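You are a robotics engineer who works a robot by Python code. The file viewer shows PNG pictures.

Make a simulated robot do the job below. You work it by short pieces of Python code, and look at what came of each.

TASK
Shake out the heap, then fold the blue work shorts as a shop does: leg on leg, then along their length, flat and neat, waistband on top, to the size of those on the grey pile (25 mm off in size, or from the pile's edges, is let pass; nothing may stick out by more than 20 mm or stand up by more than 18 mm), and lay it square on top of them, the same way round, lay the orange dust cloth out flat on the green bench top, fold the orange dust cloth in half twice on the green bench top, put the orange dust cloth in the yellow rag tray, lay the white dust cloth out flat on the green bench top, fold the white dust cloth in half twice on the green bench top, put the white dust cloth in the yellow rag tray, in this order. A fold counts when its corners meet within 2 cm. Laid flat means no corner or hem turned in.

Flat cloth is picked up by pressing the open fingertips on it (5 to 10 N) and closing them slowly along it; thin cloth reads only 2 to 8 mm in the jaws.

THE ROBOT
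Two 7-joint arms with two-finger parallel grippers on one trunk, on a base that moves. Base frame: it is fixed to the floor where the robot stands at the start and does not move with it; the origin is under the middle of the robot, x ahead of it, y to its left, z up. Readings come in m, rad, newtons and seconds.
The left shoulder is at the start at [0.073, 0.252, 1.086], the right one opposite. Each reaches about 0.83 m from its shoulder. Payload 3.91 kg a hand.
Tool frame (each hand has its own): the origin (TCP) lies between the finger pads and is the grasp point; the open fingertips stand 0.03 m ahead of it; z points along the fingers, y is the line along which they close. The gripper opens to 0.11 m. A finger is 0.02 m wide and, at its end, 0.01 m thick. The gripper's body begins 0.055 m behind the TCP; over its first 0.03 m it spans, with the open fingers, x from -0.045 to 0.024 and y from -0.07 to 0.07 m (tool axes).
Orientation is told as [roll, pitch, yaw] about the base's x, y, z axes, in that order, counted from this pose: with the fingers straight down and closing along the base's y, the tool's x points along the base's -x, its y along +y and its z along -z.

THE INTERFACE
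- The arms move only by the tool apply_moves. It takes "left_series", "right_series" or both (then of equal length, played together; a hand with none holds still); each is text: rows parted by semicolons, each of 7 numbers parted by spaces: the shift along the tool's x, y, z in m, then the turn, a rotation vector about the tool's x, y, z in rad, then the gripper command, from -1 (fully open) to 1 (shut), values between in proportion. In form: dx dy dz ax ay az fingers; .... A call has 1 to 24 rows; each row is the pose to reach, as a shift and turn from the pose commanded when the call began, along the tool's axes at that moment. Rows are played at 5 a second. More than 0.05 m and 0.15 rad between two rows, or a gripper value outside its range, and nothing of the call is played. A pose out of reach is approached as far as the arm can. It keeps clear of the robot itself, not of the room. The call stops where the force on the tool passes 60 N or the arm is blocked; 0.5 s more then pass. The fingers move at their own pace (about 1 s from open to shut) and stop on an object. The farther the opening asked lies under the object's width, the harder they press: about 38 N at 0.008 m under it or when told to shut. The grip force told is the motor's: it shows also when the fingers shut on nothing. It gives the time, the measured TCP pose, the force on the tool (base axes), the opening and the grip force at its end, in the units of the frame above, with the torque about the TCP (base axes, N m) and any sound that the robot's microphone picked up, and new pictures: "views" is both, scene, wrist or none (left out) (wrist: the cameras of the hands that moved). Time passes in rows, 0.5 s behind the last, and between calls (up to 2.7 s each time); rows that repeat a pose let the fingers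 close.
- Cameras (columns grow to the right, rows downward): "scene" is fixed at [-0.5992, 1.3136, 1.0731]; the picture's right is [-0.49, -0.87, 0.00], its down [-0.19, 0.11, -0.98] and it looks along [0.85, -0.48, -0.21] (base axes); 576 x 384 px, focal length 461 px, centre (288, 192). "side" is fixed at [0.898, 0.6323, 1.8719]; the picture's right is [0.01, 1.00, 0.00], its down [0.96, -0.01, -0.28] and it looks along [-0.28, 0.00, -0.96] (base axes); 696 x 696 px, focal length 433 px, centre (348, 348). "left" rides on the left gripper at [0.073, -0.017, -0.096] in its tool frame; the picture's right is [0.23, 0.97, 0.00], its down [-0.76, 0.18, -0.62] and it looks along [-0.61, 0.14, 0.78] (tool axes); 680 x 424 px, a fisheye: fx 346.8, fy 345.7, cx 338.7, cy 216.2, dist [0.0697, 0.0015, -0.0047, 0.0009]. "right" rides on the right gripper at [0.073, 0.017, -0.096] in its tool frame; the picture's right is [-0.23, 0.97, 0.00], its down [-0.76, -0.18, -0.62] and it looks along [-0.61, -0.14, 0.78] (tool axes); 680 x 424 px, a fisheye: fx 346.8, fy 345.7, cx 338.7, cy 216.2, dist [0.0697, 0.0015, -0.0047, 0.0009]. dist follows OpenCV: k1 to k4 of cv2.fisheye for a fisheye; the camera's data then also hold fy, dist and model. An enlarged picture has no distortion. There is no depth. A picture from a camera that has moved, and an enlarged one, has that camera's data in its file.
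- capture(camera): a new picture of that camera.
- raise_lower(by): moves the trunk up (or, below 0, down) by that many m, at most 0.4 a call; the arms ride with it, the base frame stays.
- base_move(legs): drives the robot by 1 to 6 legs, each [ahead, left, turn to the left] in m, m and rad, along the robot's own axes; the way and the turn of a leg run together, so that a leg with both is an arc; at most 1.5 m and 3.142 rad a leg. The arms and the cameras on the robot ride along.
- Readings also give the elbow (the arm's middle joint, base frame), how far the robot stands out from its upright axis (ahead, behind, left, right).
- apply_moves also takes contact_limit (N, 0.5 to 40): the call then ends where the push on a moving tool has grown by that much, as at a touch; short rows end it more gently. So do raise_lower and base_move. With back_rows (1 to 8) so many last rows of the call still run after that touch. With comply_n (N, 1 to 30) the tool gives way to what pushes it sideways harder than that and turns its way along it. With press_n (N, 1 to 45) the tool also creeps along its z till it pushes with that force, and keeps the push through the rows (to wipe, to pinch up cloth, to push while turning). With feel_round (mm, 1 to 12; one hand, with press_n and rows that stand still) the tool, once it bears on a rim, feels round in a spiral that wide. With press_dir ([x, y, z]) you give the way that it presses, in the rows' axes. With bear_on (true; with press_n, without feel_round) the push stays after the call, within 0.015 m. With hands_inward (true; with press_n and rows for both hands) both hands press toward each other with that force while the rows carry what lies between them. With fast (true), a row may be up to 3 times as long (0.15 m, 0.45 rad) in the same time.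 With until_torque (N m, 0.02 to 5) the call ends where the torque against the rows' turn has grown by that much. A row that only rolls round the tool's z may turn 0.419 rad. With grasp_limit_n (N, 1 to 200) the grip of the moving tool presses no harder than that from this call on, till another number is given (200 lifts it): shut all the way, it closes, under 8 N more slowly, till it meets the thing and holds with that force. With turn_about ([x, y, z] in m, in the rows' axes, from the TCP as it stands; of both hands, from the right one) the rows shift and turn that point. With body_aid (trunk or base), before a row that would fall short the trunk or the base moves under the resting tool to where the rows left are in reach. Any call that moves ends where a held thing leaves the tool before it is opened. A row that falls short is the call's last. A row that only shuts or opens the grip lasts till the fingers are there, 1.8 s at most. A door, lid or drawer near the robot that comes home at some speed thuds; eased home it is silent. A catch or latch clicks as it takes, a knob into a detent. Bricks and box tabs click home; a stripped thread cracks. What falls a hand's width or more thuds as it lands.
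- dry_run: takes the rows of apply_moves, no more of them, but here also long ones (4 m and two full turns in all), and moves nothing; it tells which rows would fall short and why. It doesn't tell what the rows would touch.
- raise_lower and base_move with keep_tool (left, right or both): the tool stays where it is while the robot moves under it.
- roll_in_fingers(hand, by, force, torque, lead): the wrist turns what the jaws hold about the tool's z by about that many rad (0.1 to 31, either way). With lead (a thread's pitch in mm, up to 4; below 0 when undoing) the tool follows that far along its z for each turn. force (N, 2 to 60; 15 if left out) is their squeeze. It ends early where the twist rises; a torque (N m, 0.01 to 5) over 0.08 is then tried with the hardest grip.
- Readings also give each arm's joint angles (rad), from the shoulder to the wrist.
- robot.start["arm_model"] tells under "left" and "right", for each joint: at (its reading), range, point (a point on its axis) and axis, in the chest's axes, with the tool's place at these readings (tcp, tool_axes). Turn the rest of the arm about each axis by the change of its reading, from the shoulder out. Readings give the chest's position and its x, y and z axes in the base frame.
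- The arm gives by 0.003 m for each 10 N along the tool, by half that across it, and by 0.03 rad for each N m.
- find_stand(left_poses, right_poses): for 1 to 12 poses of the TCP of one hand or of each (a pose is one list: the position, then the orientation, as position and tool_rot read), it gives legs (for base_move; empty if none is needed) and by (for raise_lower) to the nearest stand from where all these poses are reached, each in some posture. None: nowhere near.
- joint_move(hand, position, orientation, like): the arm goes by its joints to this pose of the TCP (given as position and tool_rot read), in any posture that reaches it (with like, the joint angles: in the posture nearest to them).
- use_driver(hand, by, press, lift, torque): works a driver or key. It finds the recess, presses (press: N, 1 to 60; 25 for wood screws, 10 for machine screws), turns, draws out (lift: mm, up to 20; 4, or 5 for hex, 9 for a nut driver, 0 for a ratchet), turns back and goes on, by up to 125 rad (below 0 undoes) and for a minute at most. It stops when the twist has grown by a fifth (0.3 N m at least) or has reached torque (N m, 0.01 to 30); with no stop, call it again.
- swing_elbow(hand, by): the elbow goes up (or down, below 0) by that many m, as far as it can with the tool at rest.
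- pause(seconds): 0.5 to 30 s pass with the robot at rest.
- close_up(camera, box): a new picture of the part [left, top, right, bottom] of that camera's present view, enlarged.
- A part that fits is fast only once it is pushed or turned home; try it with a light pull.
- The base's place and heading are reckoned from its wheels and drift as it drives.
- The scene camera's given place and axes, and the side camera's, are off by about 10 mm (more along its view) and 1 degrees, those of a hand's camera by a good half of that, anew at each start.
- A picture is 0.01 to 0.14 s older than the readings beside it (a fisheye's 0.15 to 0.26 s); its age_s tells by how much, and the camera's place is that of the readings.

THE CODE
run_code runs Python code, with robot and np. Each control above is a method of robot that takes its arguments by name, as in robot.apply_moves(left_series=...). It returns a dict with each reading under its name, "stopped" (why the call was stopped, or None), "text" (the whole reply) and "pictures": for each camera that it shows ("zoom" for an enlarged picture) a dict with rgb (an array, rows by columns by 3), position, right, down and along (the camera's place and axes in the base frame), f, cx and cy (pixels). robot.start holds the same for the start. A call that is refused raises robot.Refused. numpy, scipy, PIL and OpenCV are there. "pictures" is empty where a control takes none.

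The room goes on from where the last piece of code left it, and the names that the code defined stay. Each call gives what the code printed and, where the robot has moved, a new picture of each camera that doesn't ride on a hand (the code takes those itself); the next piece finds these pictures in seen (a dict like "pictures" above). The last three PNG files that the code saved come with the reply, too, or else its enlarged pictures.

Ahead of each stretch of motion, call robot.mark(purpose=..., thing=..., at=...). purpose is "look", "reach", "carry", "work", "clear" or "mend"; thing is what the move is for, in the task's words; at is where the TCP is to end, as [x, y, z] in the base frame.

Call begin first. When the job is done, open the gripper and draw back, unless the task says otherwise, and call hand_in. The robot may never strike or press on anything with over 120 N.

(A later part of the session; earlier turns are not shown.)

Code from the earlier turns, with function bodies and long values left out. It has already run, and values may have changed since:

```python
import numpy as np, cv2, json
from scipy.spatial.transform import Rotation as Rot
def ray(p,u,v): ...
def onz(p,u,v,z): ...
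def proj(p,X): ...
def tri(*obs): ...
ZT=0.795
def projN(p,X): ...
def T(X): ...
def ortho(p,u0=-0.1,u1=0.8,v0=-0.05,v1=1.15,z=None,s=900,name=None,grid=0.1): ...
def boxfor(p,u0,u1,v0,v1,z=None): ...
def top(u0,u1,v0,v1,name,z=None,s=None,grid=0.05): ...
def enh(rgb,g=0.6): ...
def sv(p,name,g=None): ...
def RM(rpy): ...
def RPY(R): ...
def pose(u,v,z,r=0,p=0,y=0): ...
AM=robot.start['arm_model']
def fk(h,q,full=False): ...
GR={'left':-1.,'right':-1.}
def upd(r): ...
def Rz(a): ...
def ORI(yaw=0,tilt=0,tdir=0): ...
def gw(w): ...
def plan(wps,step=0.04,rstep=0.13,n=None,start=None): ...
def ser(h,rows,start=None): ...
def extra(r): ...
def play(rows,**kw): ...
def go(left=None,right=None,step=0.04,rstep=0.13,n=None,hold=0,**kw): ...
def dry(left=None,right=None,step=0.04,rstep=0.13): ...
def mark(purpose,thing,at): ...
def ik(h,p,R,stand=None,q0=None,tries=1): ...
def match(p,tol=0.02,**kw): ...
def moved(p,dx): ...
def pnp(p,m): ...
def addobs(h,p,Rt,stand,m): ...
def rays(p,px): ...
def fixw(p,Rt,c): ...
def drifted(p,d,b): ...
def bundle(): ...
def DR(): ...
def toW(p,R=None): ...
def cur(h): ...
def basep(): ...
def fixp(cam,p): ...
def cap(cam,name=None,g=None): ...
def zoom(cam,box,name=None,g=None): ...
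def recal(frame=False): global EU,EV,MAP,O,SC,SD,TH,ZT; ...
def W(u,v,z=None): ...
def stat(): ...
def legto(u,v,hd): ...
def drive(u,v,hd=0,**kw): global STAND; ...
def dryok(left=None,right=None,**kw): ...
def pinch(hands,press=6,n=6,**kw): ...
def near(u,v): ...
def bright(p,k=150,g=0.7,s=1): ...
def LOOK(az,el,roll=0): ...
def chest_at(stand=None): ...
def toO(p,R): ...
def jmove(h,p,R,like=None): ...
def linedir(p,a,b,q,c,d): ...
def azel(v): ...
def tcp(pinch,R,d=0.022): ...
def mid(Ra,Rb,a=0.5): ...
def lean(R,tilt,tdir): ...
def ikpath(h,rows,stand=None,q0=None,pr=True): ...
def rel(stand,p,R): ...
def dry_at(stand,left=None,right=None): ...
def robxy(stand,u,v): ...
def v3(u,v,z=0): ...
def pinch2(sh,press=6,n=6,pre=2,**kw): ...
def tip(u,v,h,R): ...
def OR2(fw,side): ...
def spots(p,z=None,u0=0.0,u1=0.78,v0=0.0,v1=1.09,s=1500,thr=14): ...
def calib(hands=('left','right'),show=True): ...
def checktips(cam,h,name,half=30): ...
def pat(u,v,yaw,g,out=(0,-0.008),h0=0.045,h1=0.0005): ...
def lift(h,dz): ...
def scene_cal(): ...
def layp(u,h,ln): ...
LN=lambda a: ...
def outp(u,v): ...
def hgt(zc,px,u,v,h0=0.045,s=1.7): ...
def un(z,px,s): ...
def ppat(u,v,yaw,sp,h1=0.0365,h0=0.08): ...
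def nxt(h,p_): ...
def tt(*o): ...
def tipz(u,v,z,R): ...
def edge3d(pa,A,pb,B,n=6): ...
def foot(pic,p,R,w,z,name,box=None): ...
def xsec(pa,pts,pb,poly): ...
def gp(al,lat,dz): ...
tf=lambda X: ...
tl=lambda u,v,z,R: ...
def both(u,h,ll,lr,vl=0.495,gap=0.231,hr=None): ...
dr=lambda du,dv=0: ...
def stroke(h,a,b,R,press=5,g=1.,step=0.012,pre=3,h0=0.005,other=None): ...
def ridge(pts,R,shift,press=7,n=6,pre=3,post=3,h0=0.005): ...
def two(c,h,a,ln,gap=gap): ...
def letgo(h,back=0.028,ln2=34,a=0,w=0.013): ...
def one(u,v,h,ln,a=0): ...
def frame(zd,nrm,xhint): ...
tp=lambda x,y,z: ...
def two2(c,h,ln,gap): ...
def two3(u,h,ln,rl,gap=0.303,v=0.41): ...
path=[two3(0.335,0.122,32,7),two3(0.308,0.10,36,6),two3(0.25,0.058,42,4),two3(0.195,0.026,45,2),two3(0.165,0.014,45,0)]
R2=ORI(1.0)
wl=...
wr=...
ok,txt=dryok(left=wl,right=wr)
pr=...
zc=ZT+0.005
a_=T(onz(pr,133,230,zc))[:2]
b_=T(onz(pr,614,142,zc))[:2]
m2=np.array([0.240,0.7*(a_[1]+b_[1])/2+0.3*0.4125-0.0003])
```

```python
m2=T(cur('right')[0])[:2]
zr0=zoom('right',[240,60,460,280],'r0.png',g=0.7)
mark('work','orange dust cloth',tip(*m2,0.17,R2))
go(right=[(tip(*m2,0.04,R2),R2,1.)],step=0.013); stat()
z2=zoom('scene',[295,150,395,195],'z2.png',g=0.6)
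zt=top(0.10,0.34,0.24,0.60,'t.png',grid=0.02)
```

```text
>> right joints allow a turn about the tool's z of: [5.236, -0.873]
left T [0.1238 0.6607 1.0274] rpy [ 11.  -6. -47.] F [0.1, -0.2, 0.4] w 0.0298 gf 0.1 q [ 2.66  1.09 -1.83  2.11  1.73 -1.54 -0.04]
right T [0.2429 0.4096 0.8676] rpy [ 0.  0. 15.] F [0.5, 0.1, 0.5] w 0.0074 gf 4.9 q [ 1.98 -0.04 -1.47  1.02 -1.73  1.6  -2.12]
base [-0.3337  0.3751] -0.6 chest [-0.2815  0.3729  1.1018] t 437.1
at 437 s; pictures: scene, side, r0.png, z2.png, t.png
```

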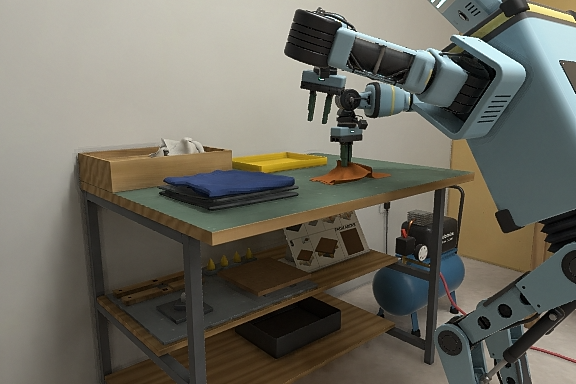

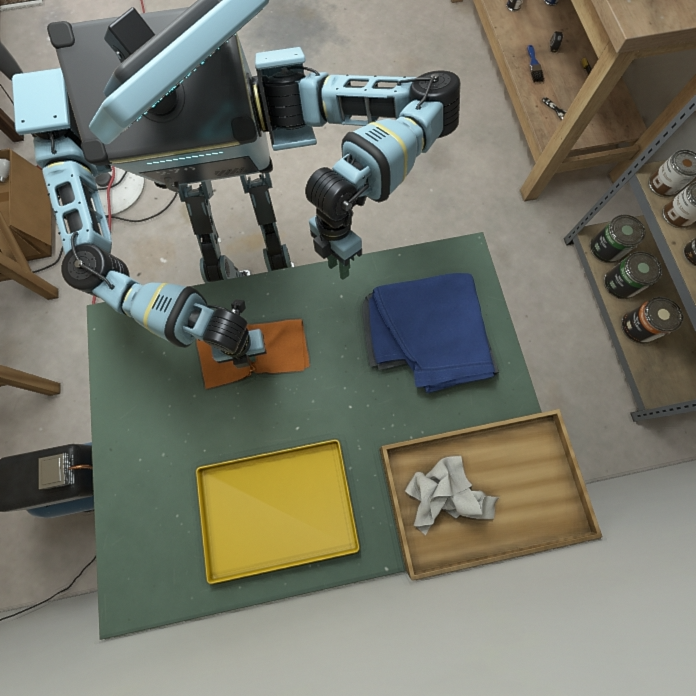

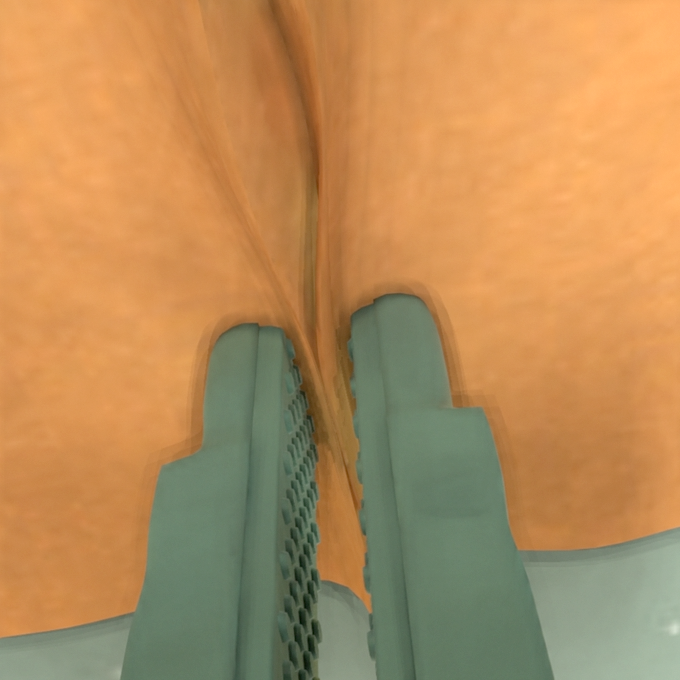

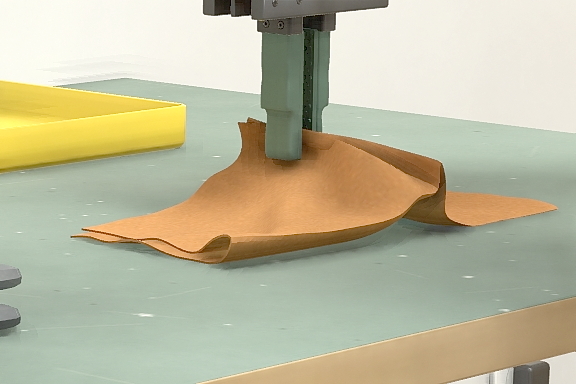

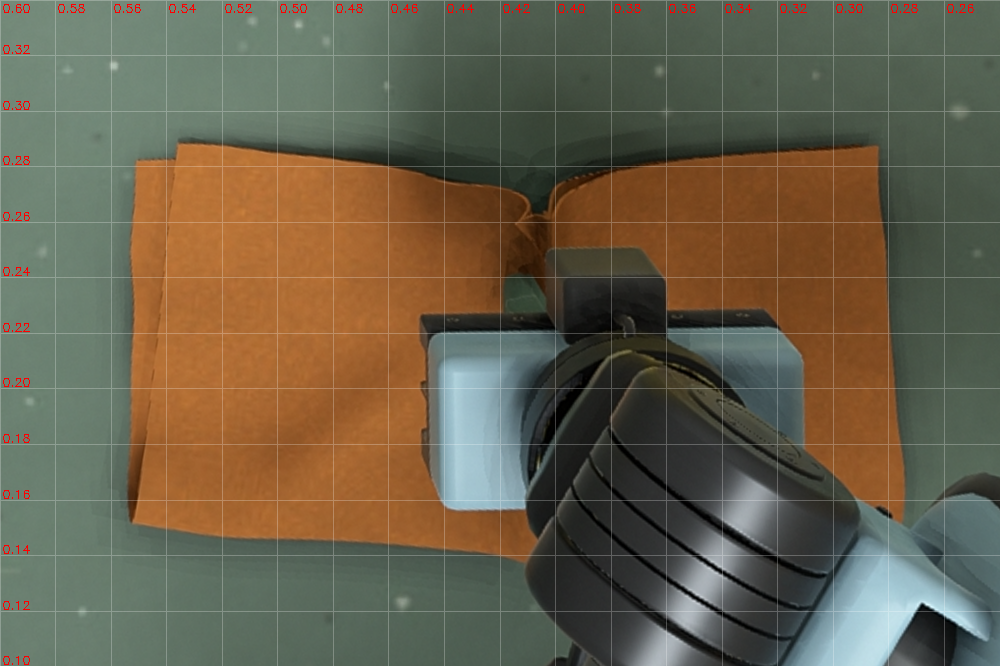

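```python
Rb=lean(ORI(-35),8,0); Rc=lean(ORI(-90),22,0)@Rot.from_euler('y',np.radians(6)).as_matrix()
wr=[(tip(*(m2+[0.0,0]),0.10,R2),R2,1.),(tip(*(m2+[0.01,0]),0.16,R2),R2,1.),(tip(0.29,0.385,0.19,Rb),Rb,1.),(tip(0.345,0.34,0.19,Rc),Rc,1.)]
ok,txt=dryok(right=wr); print(ok,txt[:300])
if ok:
    mark('work','orange dust cloth',wr[-1][0])
    go(right=wr,step=0.022,rstep=0.10); stat()
    z2=zoom('scene',[270,100,390,180],'z2.png',g=0.6)
    pr=cap('right','r.png',g=0.7); zs=zoom('side',[160,340,280,460],'z1.png',g=0.7)
```

```text
True every row is in reach
>> right joints allow a turn about the tool's z of: [4.014, -2.269]
left T [0.1238 0.6606 1.0273] rpy [ 11.  -6. -47.] F [-1.0, 0.5, -0.9] w 0.0298 gf 0.0 q [ 2.66  1.09 -1.83  2.11  1.73 -1.54 -0.04]
right T [0.3337 0.3382 1.0165] rpy [ 22.   5. -74.] F [-0.1, -0.6, -0.2] w 0.0048 gf 38.9 q [ 2.17  0.15 -1.34  1.11 -1.87  1.5  -0.66]
base [-0.3337  0.375 ] -0.6 chest [-0.2814  0.3727  1.1018] t 441.9
at 443 s; pictures: scene, side, z2.png, r.png, z1.png
```

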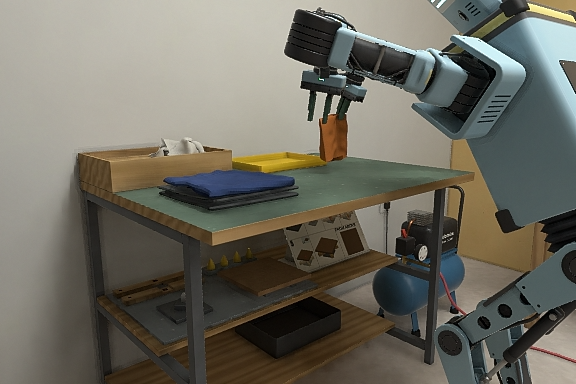

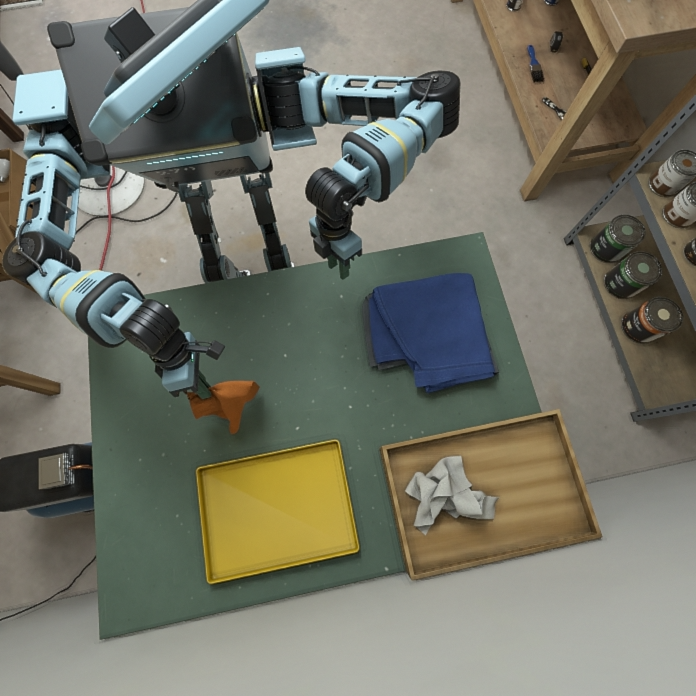

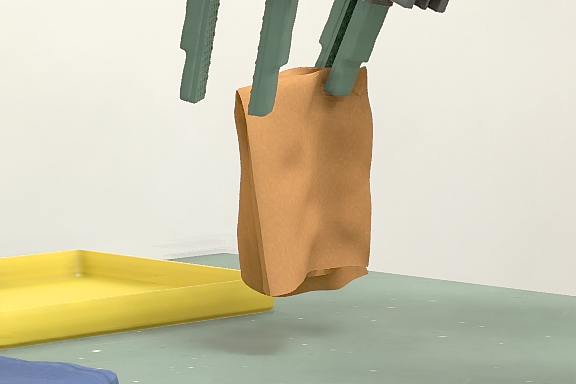

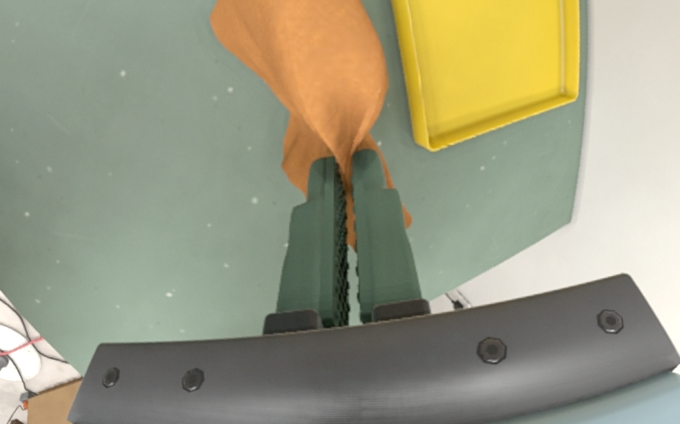

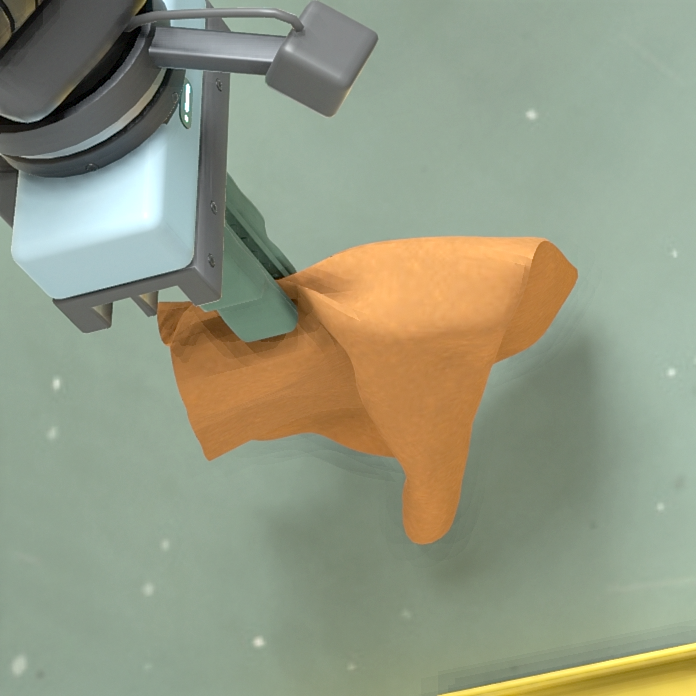

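```python
def one2(u,v,h,ln,rl):
    R=lean(ORI(-90),ln,0)@Rot.from_euler('y',np.radians(rl)).as_matrix(); return (tip(u,v,h,R),R,1.)
wr=[one2(0.35,0.345,0.16,33,7),one2(0.31,0.338,0.138,42,7),one2(0.25,0.325,0.108,45,6),one2(0.195,0.312,0.068,45,4),one2(0.155,0.303,0.035,45,2),one2(0.13,0.298,0.017,45,0)]
ok,txt=dryok(right=wr); print(ok,txt[:300])
if ok:
    mark('work','orange dust cloth',wr[-1][0])
    go(right=wr,step=0.022,hold=1); stat()
    z2=zoom('scene',[320,148,420,198],'z2.png',g=0.6)
    pr=cap('right','r.png',g=0.7); zt=top(0.04,0.34,0.19,0.49,'t.png',grid=0.02)
```

```text
True every row is in reach
>> right joints allow a turn about the tool's z of: [2.967, -4.189]
left T [0.1237 0.6608 1.0275] rpy [ 11.  -6. -47.] F [0.4, 0.3, -0.2] w 0.0298 gf 0.1 q [ 2.66  1.09 -1.83  2.11  1.73 -1.54 -0.04]
right T [0.1076 0.3001 0.8393] rpy [ 45.  -0. -76.] F [0.5, 0.3, 0.1] w 0.0045 gf 38.1 q [ 1.84  0.45 -1.76  2.28 -2.7   1.71  0.25]
base [-0.3337  0.3751] -0.6 chest [-0.2823  0.3722  1.1034] t 446.2
at 446 s; pictures: scene, side, z2.png, r.png, t.png
```

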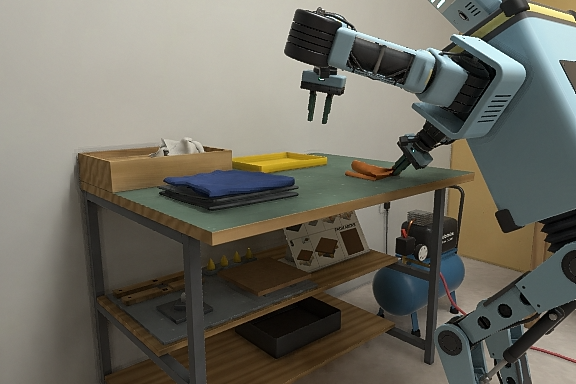

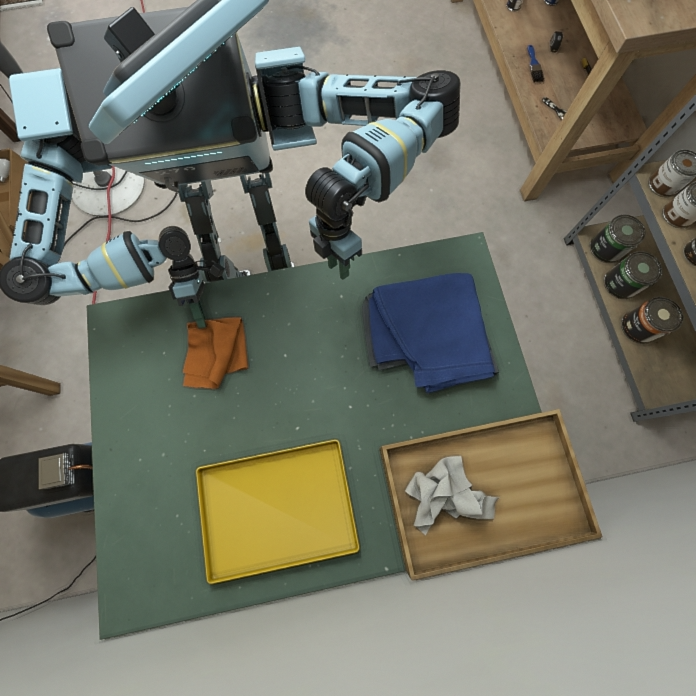

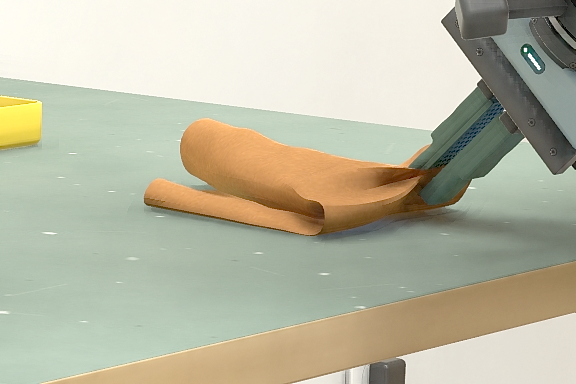

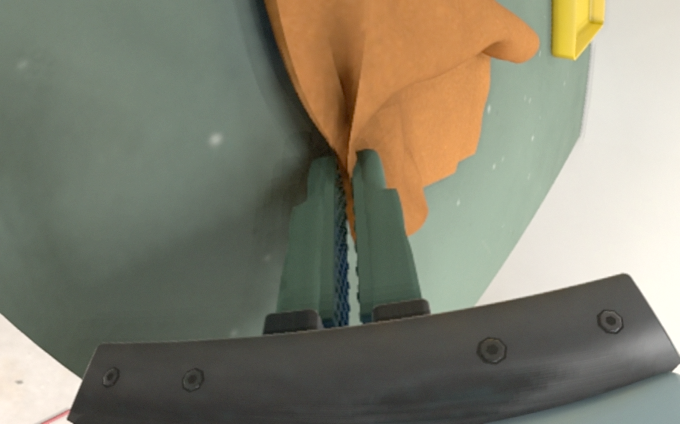

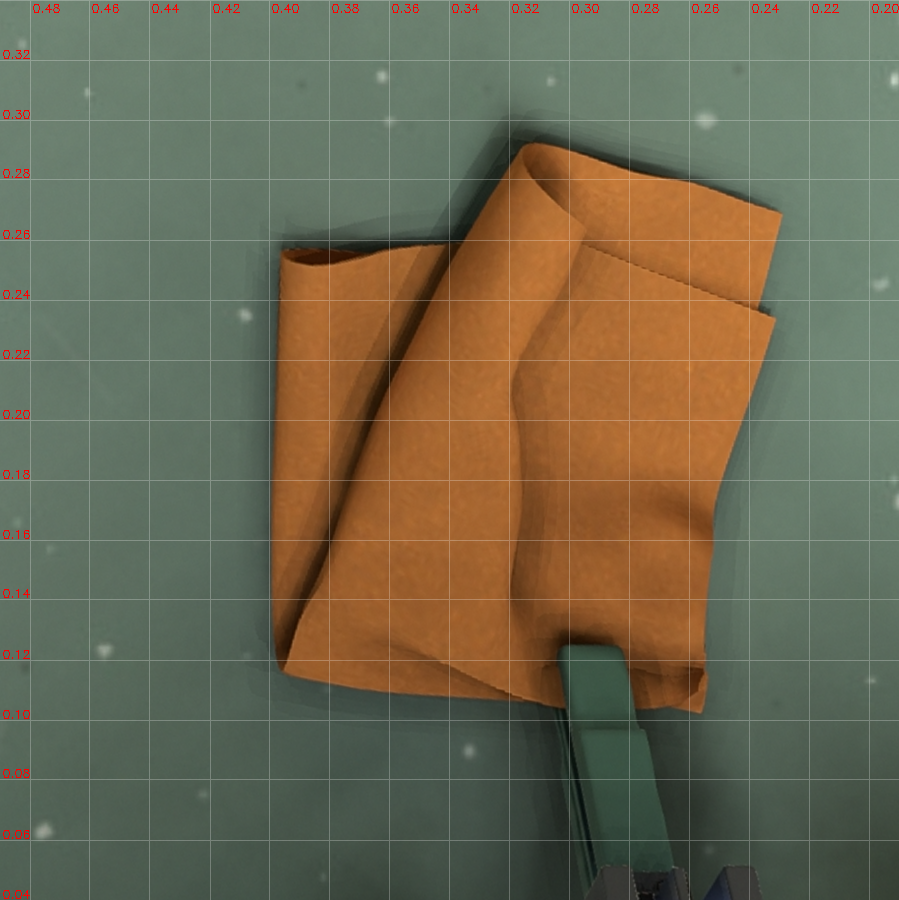

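```python
wr=[one2(0.165,0.30,0.06,40,0),one2(0.24,0.30,0.14,25,2),one2(0.31,0.30,0.195,15,4)]
RLc=lean(lean(ORI(-90),55,-90),12,0)
pl_,Rl_=cur('left')
tL=W(0.31,0.39,ZT+0.20)-0.09*RLc[:,2]
wl=[(pl_+v3(0.02,-0.01,0.005),mid(Rl_,RLc,0.2),gw(0.035)),((pl_+tL)/2+v3(0.02,0.03,0.01),mid(Rl_,RLc,0.6),gw(0.04)),(tL-0.03*RLc[:,2],RLc,gw(0.045))]
ok,txt=dryok(left=wl+[(W(0.31,0.375,ZT+0.19)-0.03*RLc[:,2],RLc,None)],right=wr+wr[-1:]); print(ok,txt[:300])
if ok:
    mark('mend','orange dust cloth',wr[-1][0])
    go(left=wl,right=wr,step=0.025,rstep=0.11,hold=1); stat()
```

```text
True every row is in reach
>> left joints allow a turn about the tool's z of: [1.92, -4.363] | right joints allow a turn about the tool's z of: [3.665, -2.269]
left T [0.2959 0.4893 1.0683] rpy [ 20. -53. -93.] F [-0.2, 0.8, -0.6] w 0.0449 gf 0.0 q [ 2.18  0.68 -1.45  1.33  2.31 -1.06 -1.15]
right T [0.3042 0.2943 1.0231] rpy [ 15.   4. -75.] F [-0.4, -0.1, -0.7] w 0.0045 gf 38.2 q [ 2.18  0.26 -1.34  1.22 -1.75  1.62 -0.65]
base [-0.3337  0.3751] -0.6 chest [-0.2822  0.3737  1.1044] t 449.5
at 450 s; pictures: scene, side
```

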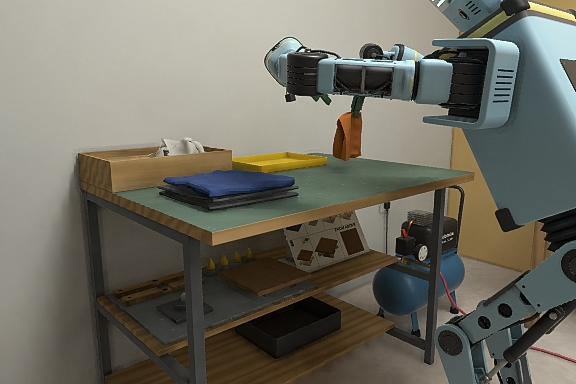

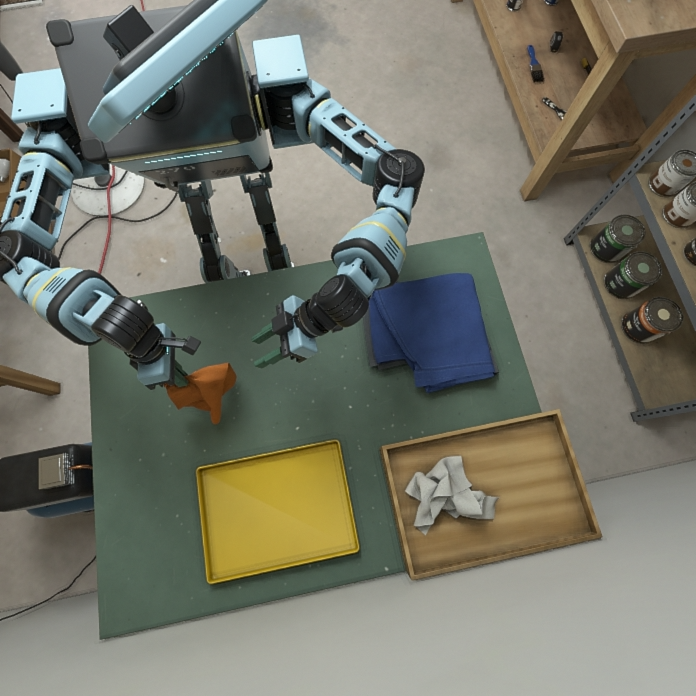

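```python
zl=cap('left','l.png',g=0.7); pr=cap('right','r.png',g=0.7); zs=zoom('side',[150,320,270,440],'z1.png',g=0.7)
```

```text
at 452 s; pictures: l.png, r.png, z1.png
```

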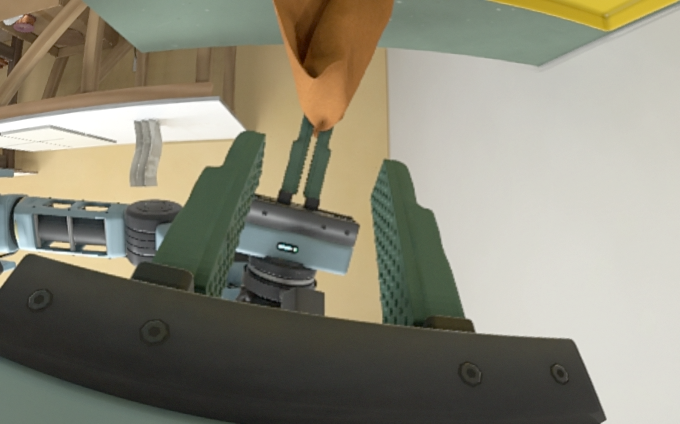

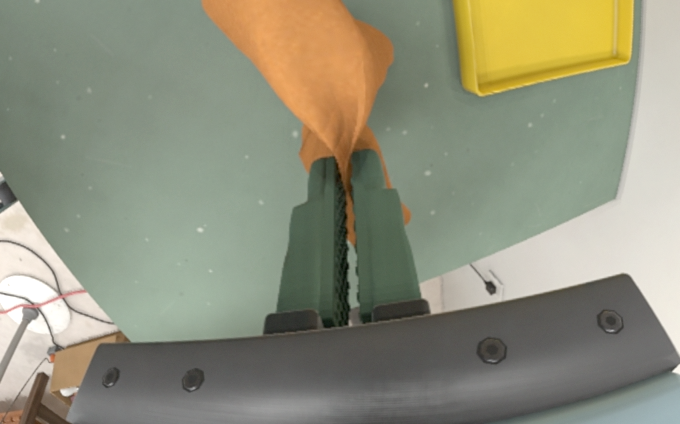

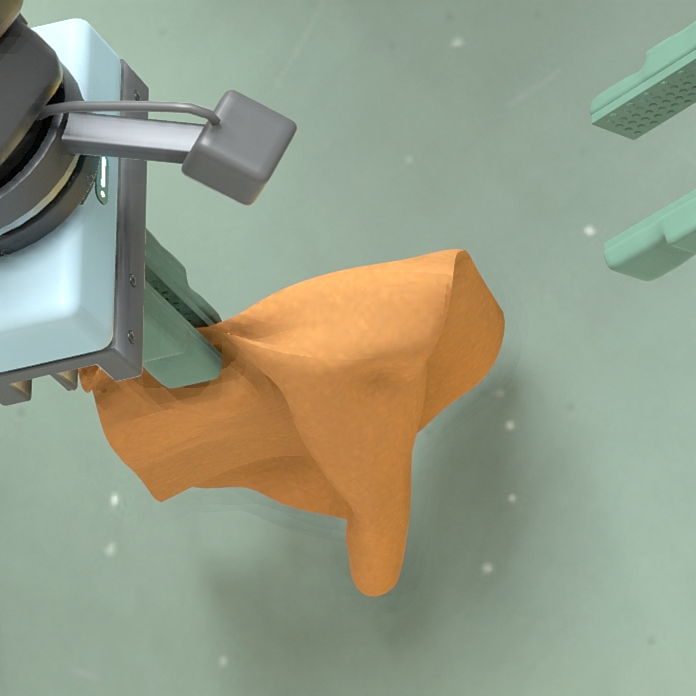

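```python
zl=zoom('left',[240,0,410,150],'l.png',g=0.7)
z2=zoom('scene',[320,100,380,165],'z2.png',g=0.6)
A,e=tri((zs,460,251),(cap('left'),313,77)); print(T(A),e,projN(zl,A),projN(z2,A))
```

```text
[0.2951 0.3966 0.9934] [0.004606802789278761, 0.004606802789278511] [275.7528 390.055 ] [212.4013 110.4653]
at 452 s; pictures: l.png, z2.png
```

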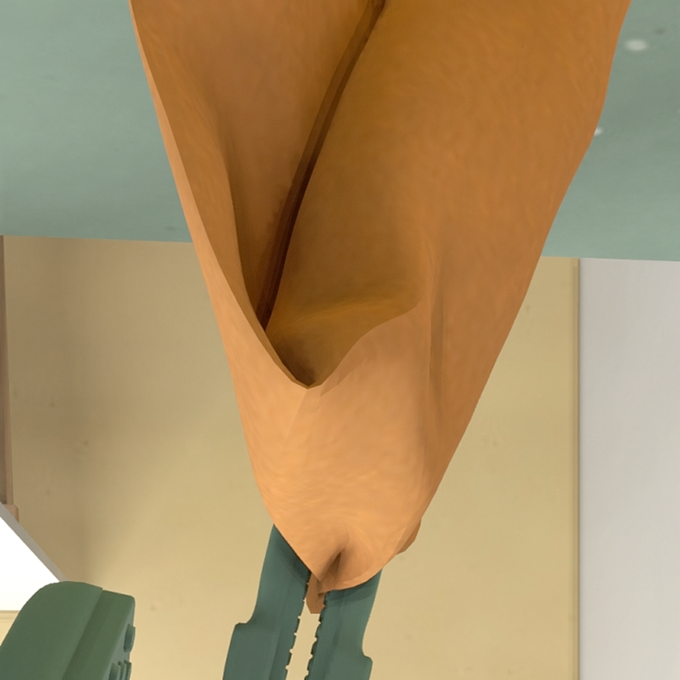

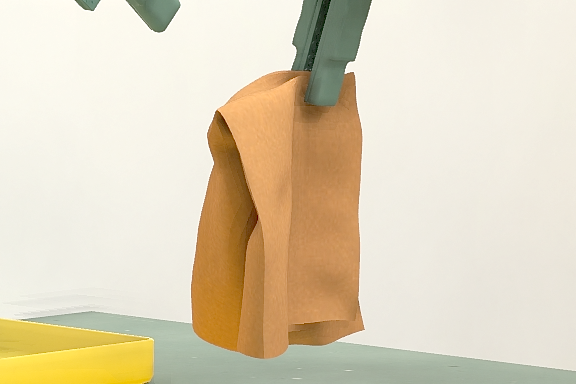

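```python
A,e=tri((zs,460,251),(zl,312,385),(z2,218,109)); print(T(A),e)
B,e=tri((zs,428,365),(zl,420,300),(z2,208,137)); print(T(B),e)
p,R=cur('left'); print(np.round(R.T@(A-p),3),np.round(R.T@(B-p),3))
A2,e=tri((zs,460,251),(z2,218,109)); print(T(A2),e, np.round(R.T@(A2-p),3))
for px,X in (((312,385),A),((420,300),B)):
    o,d=ray(zl,*px); Y=o+d*((X-o)@d); print('on left ray',np.round(R.T@(Y-p),4))
pr_,Rr_=cur('right'); print('right tips',np.round(R.T@(pr_+0.03*Rr_[:,2]-p),3))
```

```text
[0.2951 0.3952 0.9938] [0.0045219384160473915, 0.006209947276046796, 0.002278605489580591]
[0.3227 0.3733 0.9727] [0.002059679410537113, 0.003144440919792781, 0.004222115550845352]
[ 0.006 -0.016  0.119] [0.015 0.006 0.152]
[0.2909 0.396  0.9944] [0.0003206910766587746, 0.0003206910766588327] [ 0.005 -0.02   0.117]
on left ray [ 0.0086 -0.0106  0.1197]
on left ray [0.0179 0.0055 0.1526]
right tips [-0.048  0.     0.202]
at 452 s; pictures: none, as the robot has not moved
```

```python
S=cap('side'); C=cap('scene')
print('lamp base',T(onz(S,108,185,0.03)),T(onz(S,143,185,0.03)),T(onz(S,108,215,0.03)))
z1=zoom('side',[0,380,160,540],'z1.png'); z2=zoom('scene',[370,160,490,300],'z2.png',g=0.7)
zs=zoom('side',[150,320,270,440]); z3=zoom('scene',[320,100,380,165])
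print('near end',tt((zs,503,330),(z3,265,357)),'far end',tt((zs,373,595),(z3,195,335)))
for x in (0,): print([np.round(projN(z2,W(u,-0.1,z))).tolist() for u in (0,0.2,0.4) for z in (0.8,0.7)])
```

```text
lamp base [-1.0215 -0.3093  0.03  ] [-0.9872 -0.1385  0.03  ] [-0.8499 -0.3172  0.03  ]
near end (array([0.2804, 0.3714, 0.8485]), array([0.0056, 0.0056])) far end (array([0.3842, 0.3104, 0.8482]), array([0.0009, 0.0009]))
[[444.0, 26.0], [437.0, 99.0], [310.0, 11.0], [306.0, 78.0], [196.0, -3.0], [193.0, 60.0]]
at 452 s; pictures: z1.png, z2.png
```

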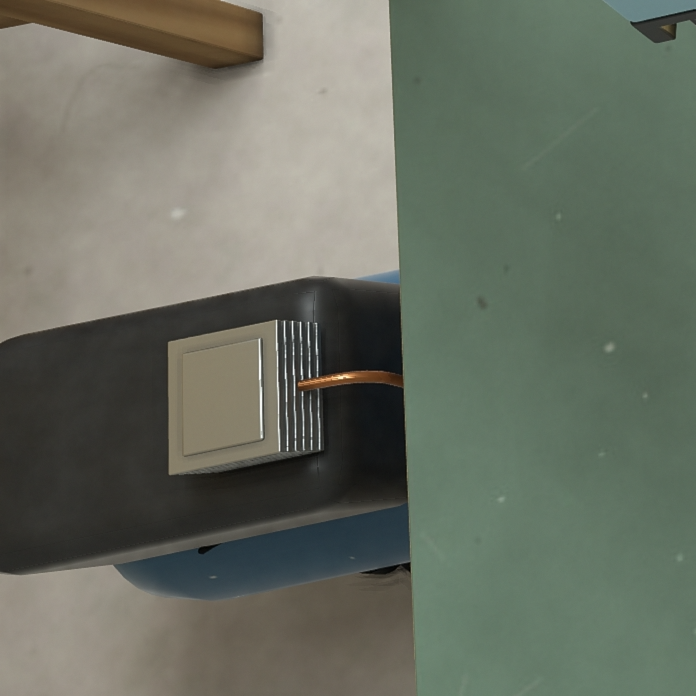

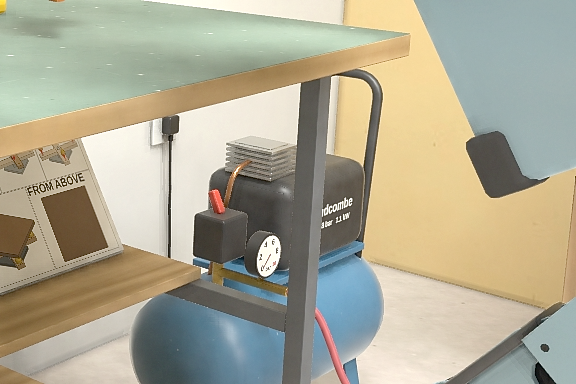

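```python
stat()
import inspect
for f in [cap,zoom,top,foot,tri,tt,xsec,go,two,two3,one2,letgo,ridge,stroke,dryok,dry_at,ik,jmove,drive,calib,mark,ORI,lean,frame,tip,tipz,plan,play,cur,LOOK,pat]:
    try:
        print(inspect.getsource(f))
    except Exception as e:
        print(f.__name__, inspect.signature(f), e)
```

```text
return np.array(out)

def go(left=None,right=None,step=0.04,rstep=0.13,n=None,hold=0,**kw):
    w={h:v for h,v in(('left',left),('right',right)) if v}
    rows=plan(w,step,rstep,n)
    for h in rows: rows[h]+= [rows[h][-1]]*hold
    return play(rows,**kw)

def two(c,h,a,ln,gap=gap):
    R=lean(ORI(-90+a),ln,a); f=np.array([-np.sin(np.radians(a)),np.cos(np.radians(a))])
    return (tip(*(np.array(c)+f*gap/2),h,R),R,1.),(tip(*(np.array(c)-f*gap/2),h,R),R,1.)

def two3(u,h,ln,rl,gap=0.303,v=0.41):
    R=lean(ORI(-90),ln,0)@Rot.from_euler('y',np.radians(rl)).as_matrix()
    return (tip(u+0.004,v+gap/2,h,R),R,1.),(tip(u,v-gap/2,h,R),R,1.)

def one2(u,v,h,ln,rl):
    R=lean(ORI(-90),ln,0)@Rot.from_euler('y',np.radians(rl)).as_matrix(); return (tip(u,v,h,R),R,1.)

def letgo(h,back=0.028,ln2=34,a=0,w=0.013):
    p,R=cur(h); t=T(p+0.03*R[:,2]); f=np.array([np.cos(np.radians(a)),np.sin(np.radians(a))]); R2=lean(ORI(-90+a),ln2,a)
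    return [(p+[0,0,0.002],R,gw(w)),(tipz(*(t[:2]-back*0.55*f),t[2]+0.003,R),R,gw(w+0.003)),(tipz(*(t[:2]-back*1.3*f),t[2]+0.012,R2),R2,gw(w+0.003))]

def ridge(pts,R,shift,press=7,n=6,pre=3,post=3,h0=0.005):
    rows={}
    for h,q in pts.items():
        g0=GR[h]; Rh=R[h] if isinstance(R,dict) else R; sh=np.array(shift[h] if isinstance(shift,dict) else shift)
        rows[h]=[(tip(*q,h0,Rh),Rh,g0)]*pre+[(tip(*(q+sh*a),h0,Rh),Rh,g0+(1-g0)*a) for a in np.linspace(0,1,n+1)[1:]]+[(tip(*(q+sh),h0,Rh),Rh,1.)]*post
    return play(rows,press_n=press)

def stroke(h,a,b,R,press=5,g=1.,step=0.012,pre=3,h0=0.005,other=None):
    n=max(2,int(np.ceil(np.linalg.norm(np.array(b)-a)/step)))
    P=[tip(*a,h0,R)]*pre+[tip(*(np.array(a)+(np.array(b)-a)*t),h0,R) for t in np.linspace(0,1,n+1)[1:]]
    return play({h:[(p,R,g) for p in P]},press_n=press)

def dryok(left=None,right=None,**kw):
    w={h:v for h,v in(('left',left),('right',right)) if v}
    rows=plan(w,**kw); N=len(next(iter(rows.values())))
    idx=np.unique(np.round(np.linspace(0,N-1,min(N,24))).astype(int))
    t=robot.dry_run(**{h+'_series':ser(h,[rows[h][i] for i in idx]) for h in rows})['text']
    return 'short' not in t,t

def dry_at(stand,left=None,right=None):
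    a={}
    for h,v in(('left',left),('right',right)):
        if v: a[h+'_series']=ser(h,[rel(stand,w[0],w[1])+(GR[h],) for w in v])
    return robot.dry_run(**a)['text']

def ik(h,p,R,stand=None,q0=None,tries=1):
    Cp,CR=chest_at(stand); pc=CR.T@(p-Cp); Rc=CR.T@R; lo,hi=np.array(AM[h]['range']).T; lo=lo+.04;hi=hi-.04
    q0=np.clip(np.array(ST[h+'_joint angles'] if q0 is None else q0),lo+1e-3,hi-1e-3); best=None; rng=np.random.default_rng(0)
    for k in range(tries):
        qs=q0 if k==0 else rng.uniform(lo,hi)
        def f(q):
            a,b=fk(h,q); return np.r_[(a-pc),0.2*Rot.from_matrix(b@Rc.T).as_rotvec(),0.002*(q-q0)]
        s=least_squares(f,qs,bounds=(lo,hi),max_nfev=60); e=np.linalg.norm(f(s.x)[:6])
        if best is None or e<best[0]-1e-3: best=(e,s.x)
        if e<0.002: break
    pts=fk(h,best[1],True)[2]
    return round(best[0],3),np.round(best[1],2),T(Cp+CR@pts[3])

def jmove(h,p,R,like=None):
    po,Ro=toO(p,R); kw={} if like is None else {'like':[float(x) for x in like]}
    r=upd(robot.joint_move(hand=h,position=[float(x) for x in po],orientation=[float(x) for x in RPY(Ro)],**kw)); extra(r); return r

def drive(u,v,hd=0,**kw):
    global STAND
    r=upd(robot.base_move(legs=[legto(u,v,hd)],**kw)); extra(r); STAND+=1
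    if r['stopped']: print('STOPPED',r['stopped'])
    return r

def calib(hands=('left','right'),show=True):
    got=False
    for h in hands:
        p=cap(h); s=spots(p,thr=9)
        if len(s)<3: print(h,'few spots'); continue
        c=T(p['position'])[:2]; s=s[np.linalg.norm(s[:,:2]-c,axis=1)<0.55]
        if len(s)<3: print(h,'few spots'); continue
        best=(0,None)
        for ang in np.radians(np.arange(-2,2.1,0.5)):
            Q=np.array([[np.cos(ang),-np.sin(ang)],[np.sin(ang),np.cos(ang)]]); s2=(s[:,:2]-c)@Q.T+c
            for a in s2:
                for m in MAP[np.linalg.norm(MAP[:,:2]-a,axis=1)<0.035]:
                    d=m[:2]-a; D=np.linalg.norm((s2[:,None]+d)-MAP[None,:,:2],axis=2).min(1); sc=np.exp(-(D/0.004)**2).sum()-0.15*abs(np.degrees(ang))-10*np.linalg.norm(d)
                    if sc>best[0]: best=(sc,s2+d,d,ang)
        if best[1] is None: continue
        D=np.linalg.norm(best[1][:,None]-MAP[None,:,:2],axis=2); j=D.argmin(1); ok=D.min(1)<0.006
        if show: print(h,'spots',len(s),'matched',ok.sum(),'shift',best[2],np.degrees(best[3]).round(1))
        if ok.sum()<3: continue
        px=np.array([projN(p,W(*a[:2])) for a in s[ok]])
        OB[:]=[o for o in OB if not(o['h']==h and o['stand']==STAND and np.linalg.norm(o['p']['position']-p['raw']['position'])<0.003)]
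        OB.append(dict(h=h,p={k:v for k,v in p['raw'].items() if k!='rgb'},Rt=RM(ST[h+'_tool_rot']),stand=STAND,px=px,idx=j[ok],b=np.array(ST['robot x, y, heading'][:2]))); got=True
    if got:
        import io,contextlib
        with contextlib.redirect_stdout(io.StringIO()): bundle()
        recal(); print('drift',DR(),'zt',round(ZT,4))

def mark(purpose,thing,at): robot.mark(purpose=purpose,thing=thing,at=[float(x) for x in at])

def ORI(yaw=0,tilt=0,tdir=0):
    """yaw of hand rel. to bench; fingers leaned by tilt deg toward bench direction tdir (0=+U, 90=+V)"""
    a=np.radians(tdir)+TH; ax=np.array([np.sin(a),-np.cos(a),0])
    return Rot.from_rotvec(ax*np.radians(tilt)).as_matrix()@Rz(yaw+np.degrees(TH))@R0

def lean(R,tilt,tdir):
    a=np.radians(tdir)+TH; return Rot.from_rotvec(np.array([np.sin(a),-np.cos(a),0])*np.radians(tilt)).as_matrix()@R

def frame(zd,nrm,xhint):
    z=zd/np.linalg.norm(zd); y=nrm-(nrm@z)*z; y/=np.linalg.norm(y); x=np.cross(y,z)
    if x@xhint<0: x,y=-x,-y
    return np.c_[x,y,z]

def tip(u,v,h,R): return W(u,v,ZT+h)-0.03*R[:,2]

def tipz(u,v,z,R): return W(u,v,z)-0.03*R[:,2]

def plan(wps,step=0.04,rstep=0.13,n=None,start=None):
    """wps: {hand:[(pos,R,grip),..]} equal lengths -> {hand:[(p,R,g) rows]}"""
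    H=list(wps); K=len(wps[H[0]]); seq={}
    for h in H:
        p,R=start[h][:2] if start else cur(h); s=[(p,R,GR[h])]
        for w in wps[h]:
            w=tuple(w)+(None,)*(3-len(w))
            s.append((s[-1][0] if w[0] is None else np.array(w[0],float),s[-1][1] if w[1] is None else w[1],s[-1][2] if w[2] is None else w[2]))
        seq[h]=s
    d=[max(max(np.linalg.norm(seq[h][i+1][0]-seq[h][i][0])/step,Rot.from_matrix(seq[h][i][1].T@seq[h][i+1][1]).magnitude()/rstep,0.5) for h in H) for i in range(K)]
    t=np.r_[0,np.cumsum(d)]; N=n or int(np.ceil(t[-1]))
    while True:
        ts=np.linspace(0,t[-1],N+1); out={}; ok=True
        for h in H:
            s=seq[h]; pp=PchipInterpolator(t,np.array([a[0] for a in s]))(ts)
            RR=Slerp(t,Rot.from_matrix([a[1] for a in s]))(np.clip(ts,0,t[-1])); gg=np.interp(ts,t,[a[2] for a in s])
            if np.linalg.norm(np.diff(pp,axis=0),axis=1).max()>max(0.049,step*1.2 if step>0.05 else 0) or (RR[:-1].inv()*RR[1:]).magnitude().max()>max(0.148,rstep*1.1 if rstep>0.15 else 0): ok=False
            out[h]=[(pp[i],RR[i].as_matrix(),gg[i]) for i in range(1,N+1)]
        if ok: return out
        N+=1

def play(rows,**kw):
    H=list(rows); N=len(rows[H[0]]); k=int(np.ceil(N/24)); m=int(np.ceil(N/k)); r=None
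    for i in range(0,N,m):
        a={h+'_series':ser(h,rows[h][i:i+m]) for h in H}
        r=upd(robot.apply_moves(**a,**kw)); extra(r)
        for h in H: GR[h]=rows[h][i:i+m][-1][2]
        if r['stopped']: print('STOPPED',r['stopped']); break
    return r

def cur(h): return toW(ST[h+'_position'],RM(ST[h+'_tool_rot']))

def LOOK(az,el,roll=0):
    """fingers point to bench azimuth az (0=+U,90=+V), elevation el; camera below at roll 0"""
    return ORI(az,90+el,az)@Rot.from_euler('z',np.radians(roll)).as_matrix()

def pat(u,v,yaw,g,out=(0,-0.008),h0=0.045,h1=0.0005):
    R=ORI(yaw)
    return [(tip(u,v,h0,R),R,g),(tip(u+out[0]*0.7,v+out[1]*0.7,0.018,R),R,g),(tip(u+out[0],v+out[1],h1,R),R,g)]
at 452 s; pictures: none, as the robot has not moved
```

```python
stat()
a=cap('scene','a.png'); b=cap('side','b.png'); c=cap('left','c.png')
```

```text
left T [0.2959 0.4893 1.0683] rpy [ 20. -53. -93.] F [-0.2, 0.8, -0.6] w 0.0449 gf 0.0 q [ 2.18  0.68 -1.45  1.33  2.31 -1.06 -1.15]
right T [0.3042 0.2943 1.0231] rpy [ 15.   4. -75.] F [-0.4, -0.1, -0.7] w 0.0045 gf 38.2 q [ 2.18  0.26 -1.34  1.22 -1.75  1.62 -0.65]
base [-0.3337  0.3751] -0.6 chest [-0.2822  0.3737  1.1044] t 449.5
at 452 s; pictures: a.png, b.png, c.png
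```

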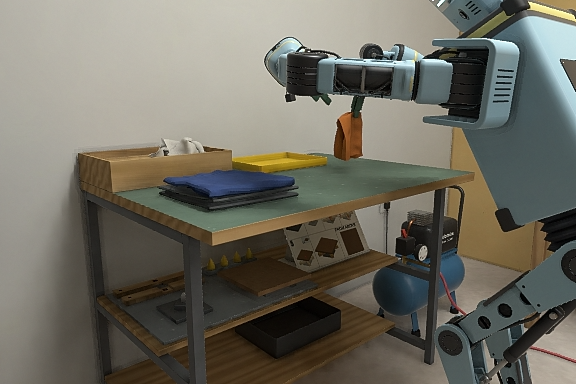

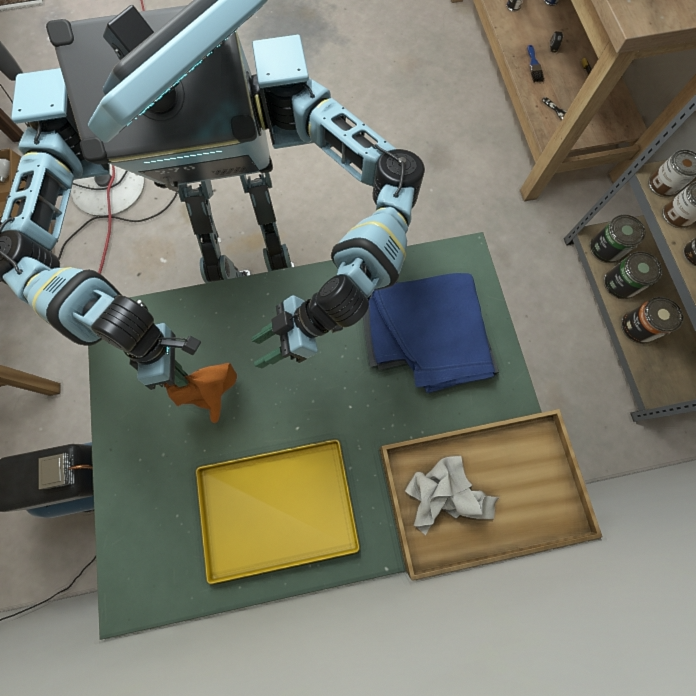

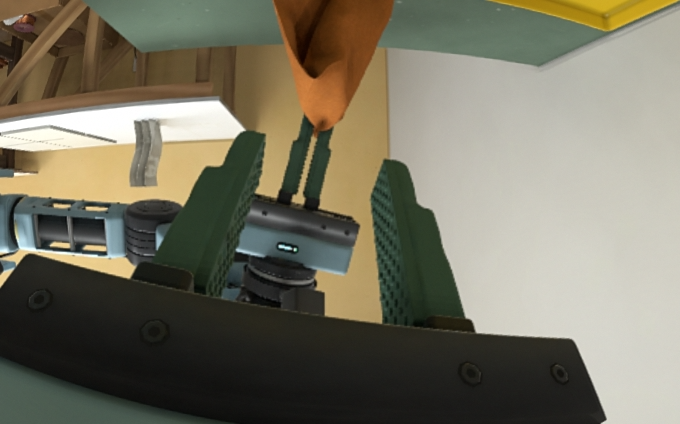

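```python
za=zoom('scene',[315,95,385,170],'a.png'); zb=zoom('side',[155,345,255,435],'b.png'); zc=zoom('right',[170,0,560,330],'c.png')
```

```text
at 452 s; pictures: a.png, b.png, c.png
```

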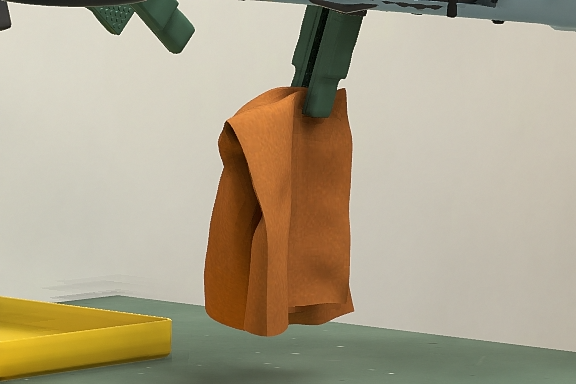

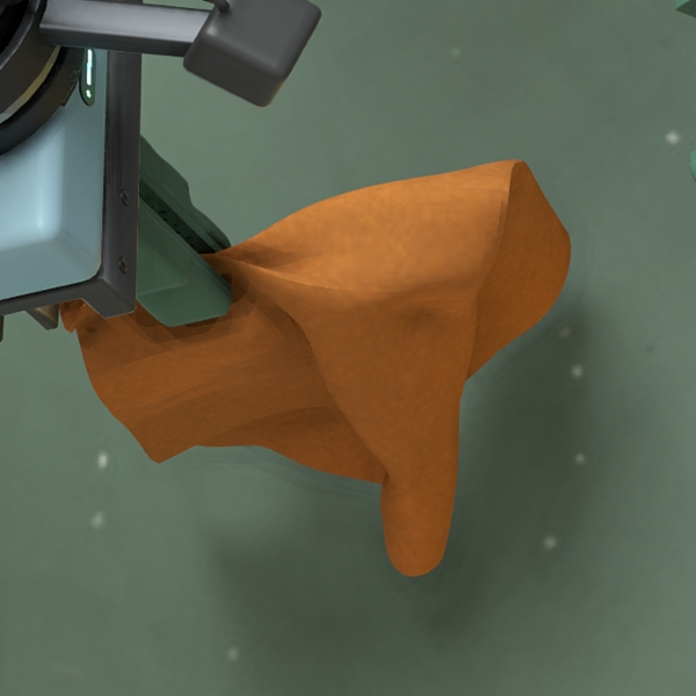

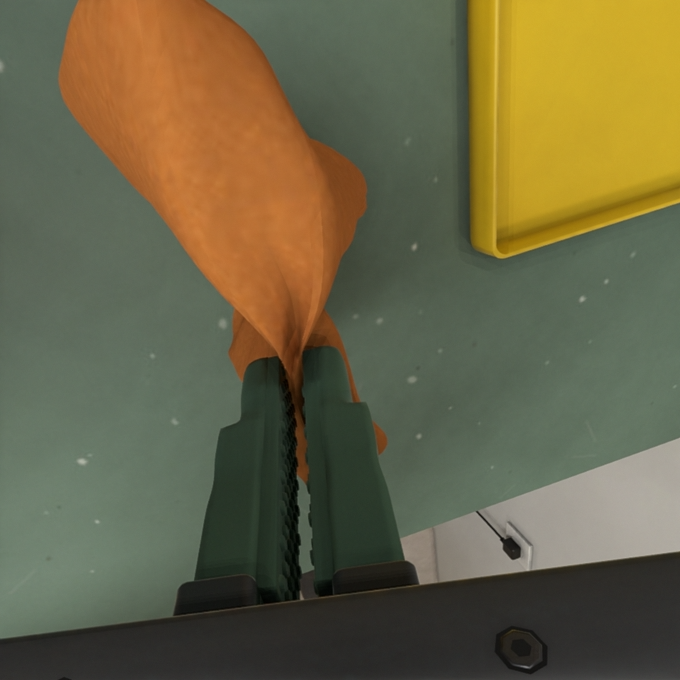

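```python
pR,RR=cur('right')
RLg=LOOK(-90,-8,0)
print(dryok(left=[(tipz(0.28,0.47,1.025,RLg),RLg,gw(0.05))],right=[(pR+[0,0,0.15],RR,1.)]))
# continuation of the left through the swing
q=None
seq=[(0.28,0.47,1.025,-90,-8,0),(0.28,0.37,1.02,-90,-8,0),(0.22,0.375,1.05,-85,-8,-40),(0.18,0.38,1.12,-75,-8,-80),(0.20,0.38,1.19,-60,-8,-110),(0.26,0.36,1.25,-35,-8,-145),(0.33,0.33,1.29,-10,-5,-180)]
for u,v,z,az,el,ro in seq:
    R=LOOK(az,el,ro); e,q,el_=ik('left',tipz(u,v,z,R),R,q0=q); print((u,v,z,az,el,ro),e,q,np.round(el_,2),'x',np.round(T(R[:,0])-T(np.zeros(3)),2))
print(AM['left']['range'])
```

```text
(True, 'every row is in reach')
(0.28, 0.47, 1.025, -90, -8, 0) 0.0 [ 1.82  0.72 -1.22  1.3   2.67 -1.06 -1.37] [0.   0.82 1.03] x [ 0.    0.14 -0.99]
(0.28, 0.37, 1.02, -90, -8, 0) 0.0 [ 1.84  0.55 -1.27  1.31  2.62 -0.87 -1.32] [0.03 0.77 1.03] x [ 0.    0.14 -0.99]
(0.22, 0.375, 1.05, -85, -8, -40) 0.0 [ 2.04  0.76 -1.53  1.72  2.82 -0.53 -0.62] [0.   0.83 1.08] x [-0.65  0.05 -0.76]
(0.18, 0.38, 1.12, -75, -8, -80) 0.0 [ 2.4   0.87 -1.76  2.02  2.82 -0.19  0.32] [-0.03  0.86  1.16] x [-0.96 -0.23 -0.17]
(0.2, 0.38, 1.19, -60, -8, -110) 0.0 [ 2.9   0.74 -2.13  2.07  2.82  0.1   1.2 ] [-0.07  0.83  1.27] x [-0.79 -0.51  0.34]
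(0.26, 0.36, 1.25, -35, -8, -145) 0.061 [ 2.93  0.53 -2.19  1.88  2.82  0.36  1.97] [-0.04  0.77  1.3 ] x [-0.24 -0.54  0.81]
(0.33, 0.33, 1.29, -10, -5, -180) 0.117 [ 2.93  0.23 -2.32  1.53  2.82  0.48  2.77] [-0.02  0.68  1.32] x [ 0.09 -0.02  1.  ]
[[-1.15192, 2.96706], [-0.40143, 2.56563], [-2.56563, 2.56563], [0.03491, 2.51327], [-2.86234, 2.86234], [-2.00713, 2.00713], [-3.00197, 3.00197]]
at 452 s; pictures: scene, side
```

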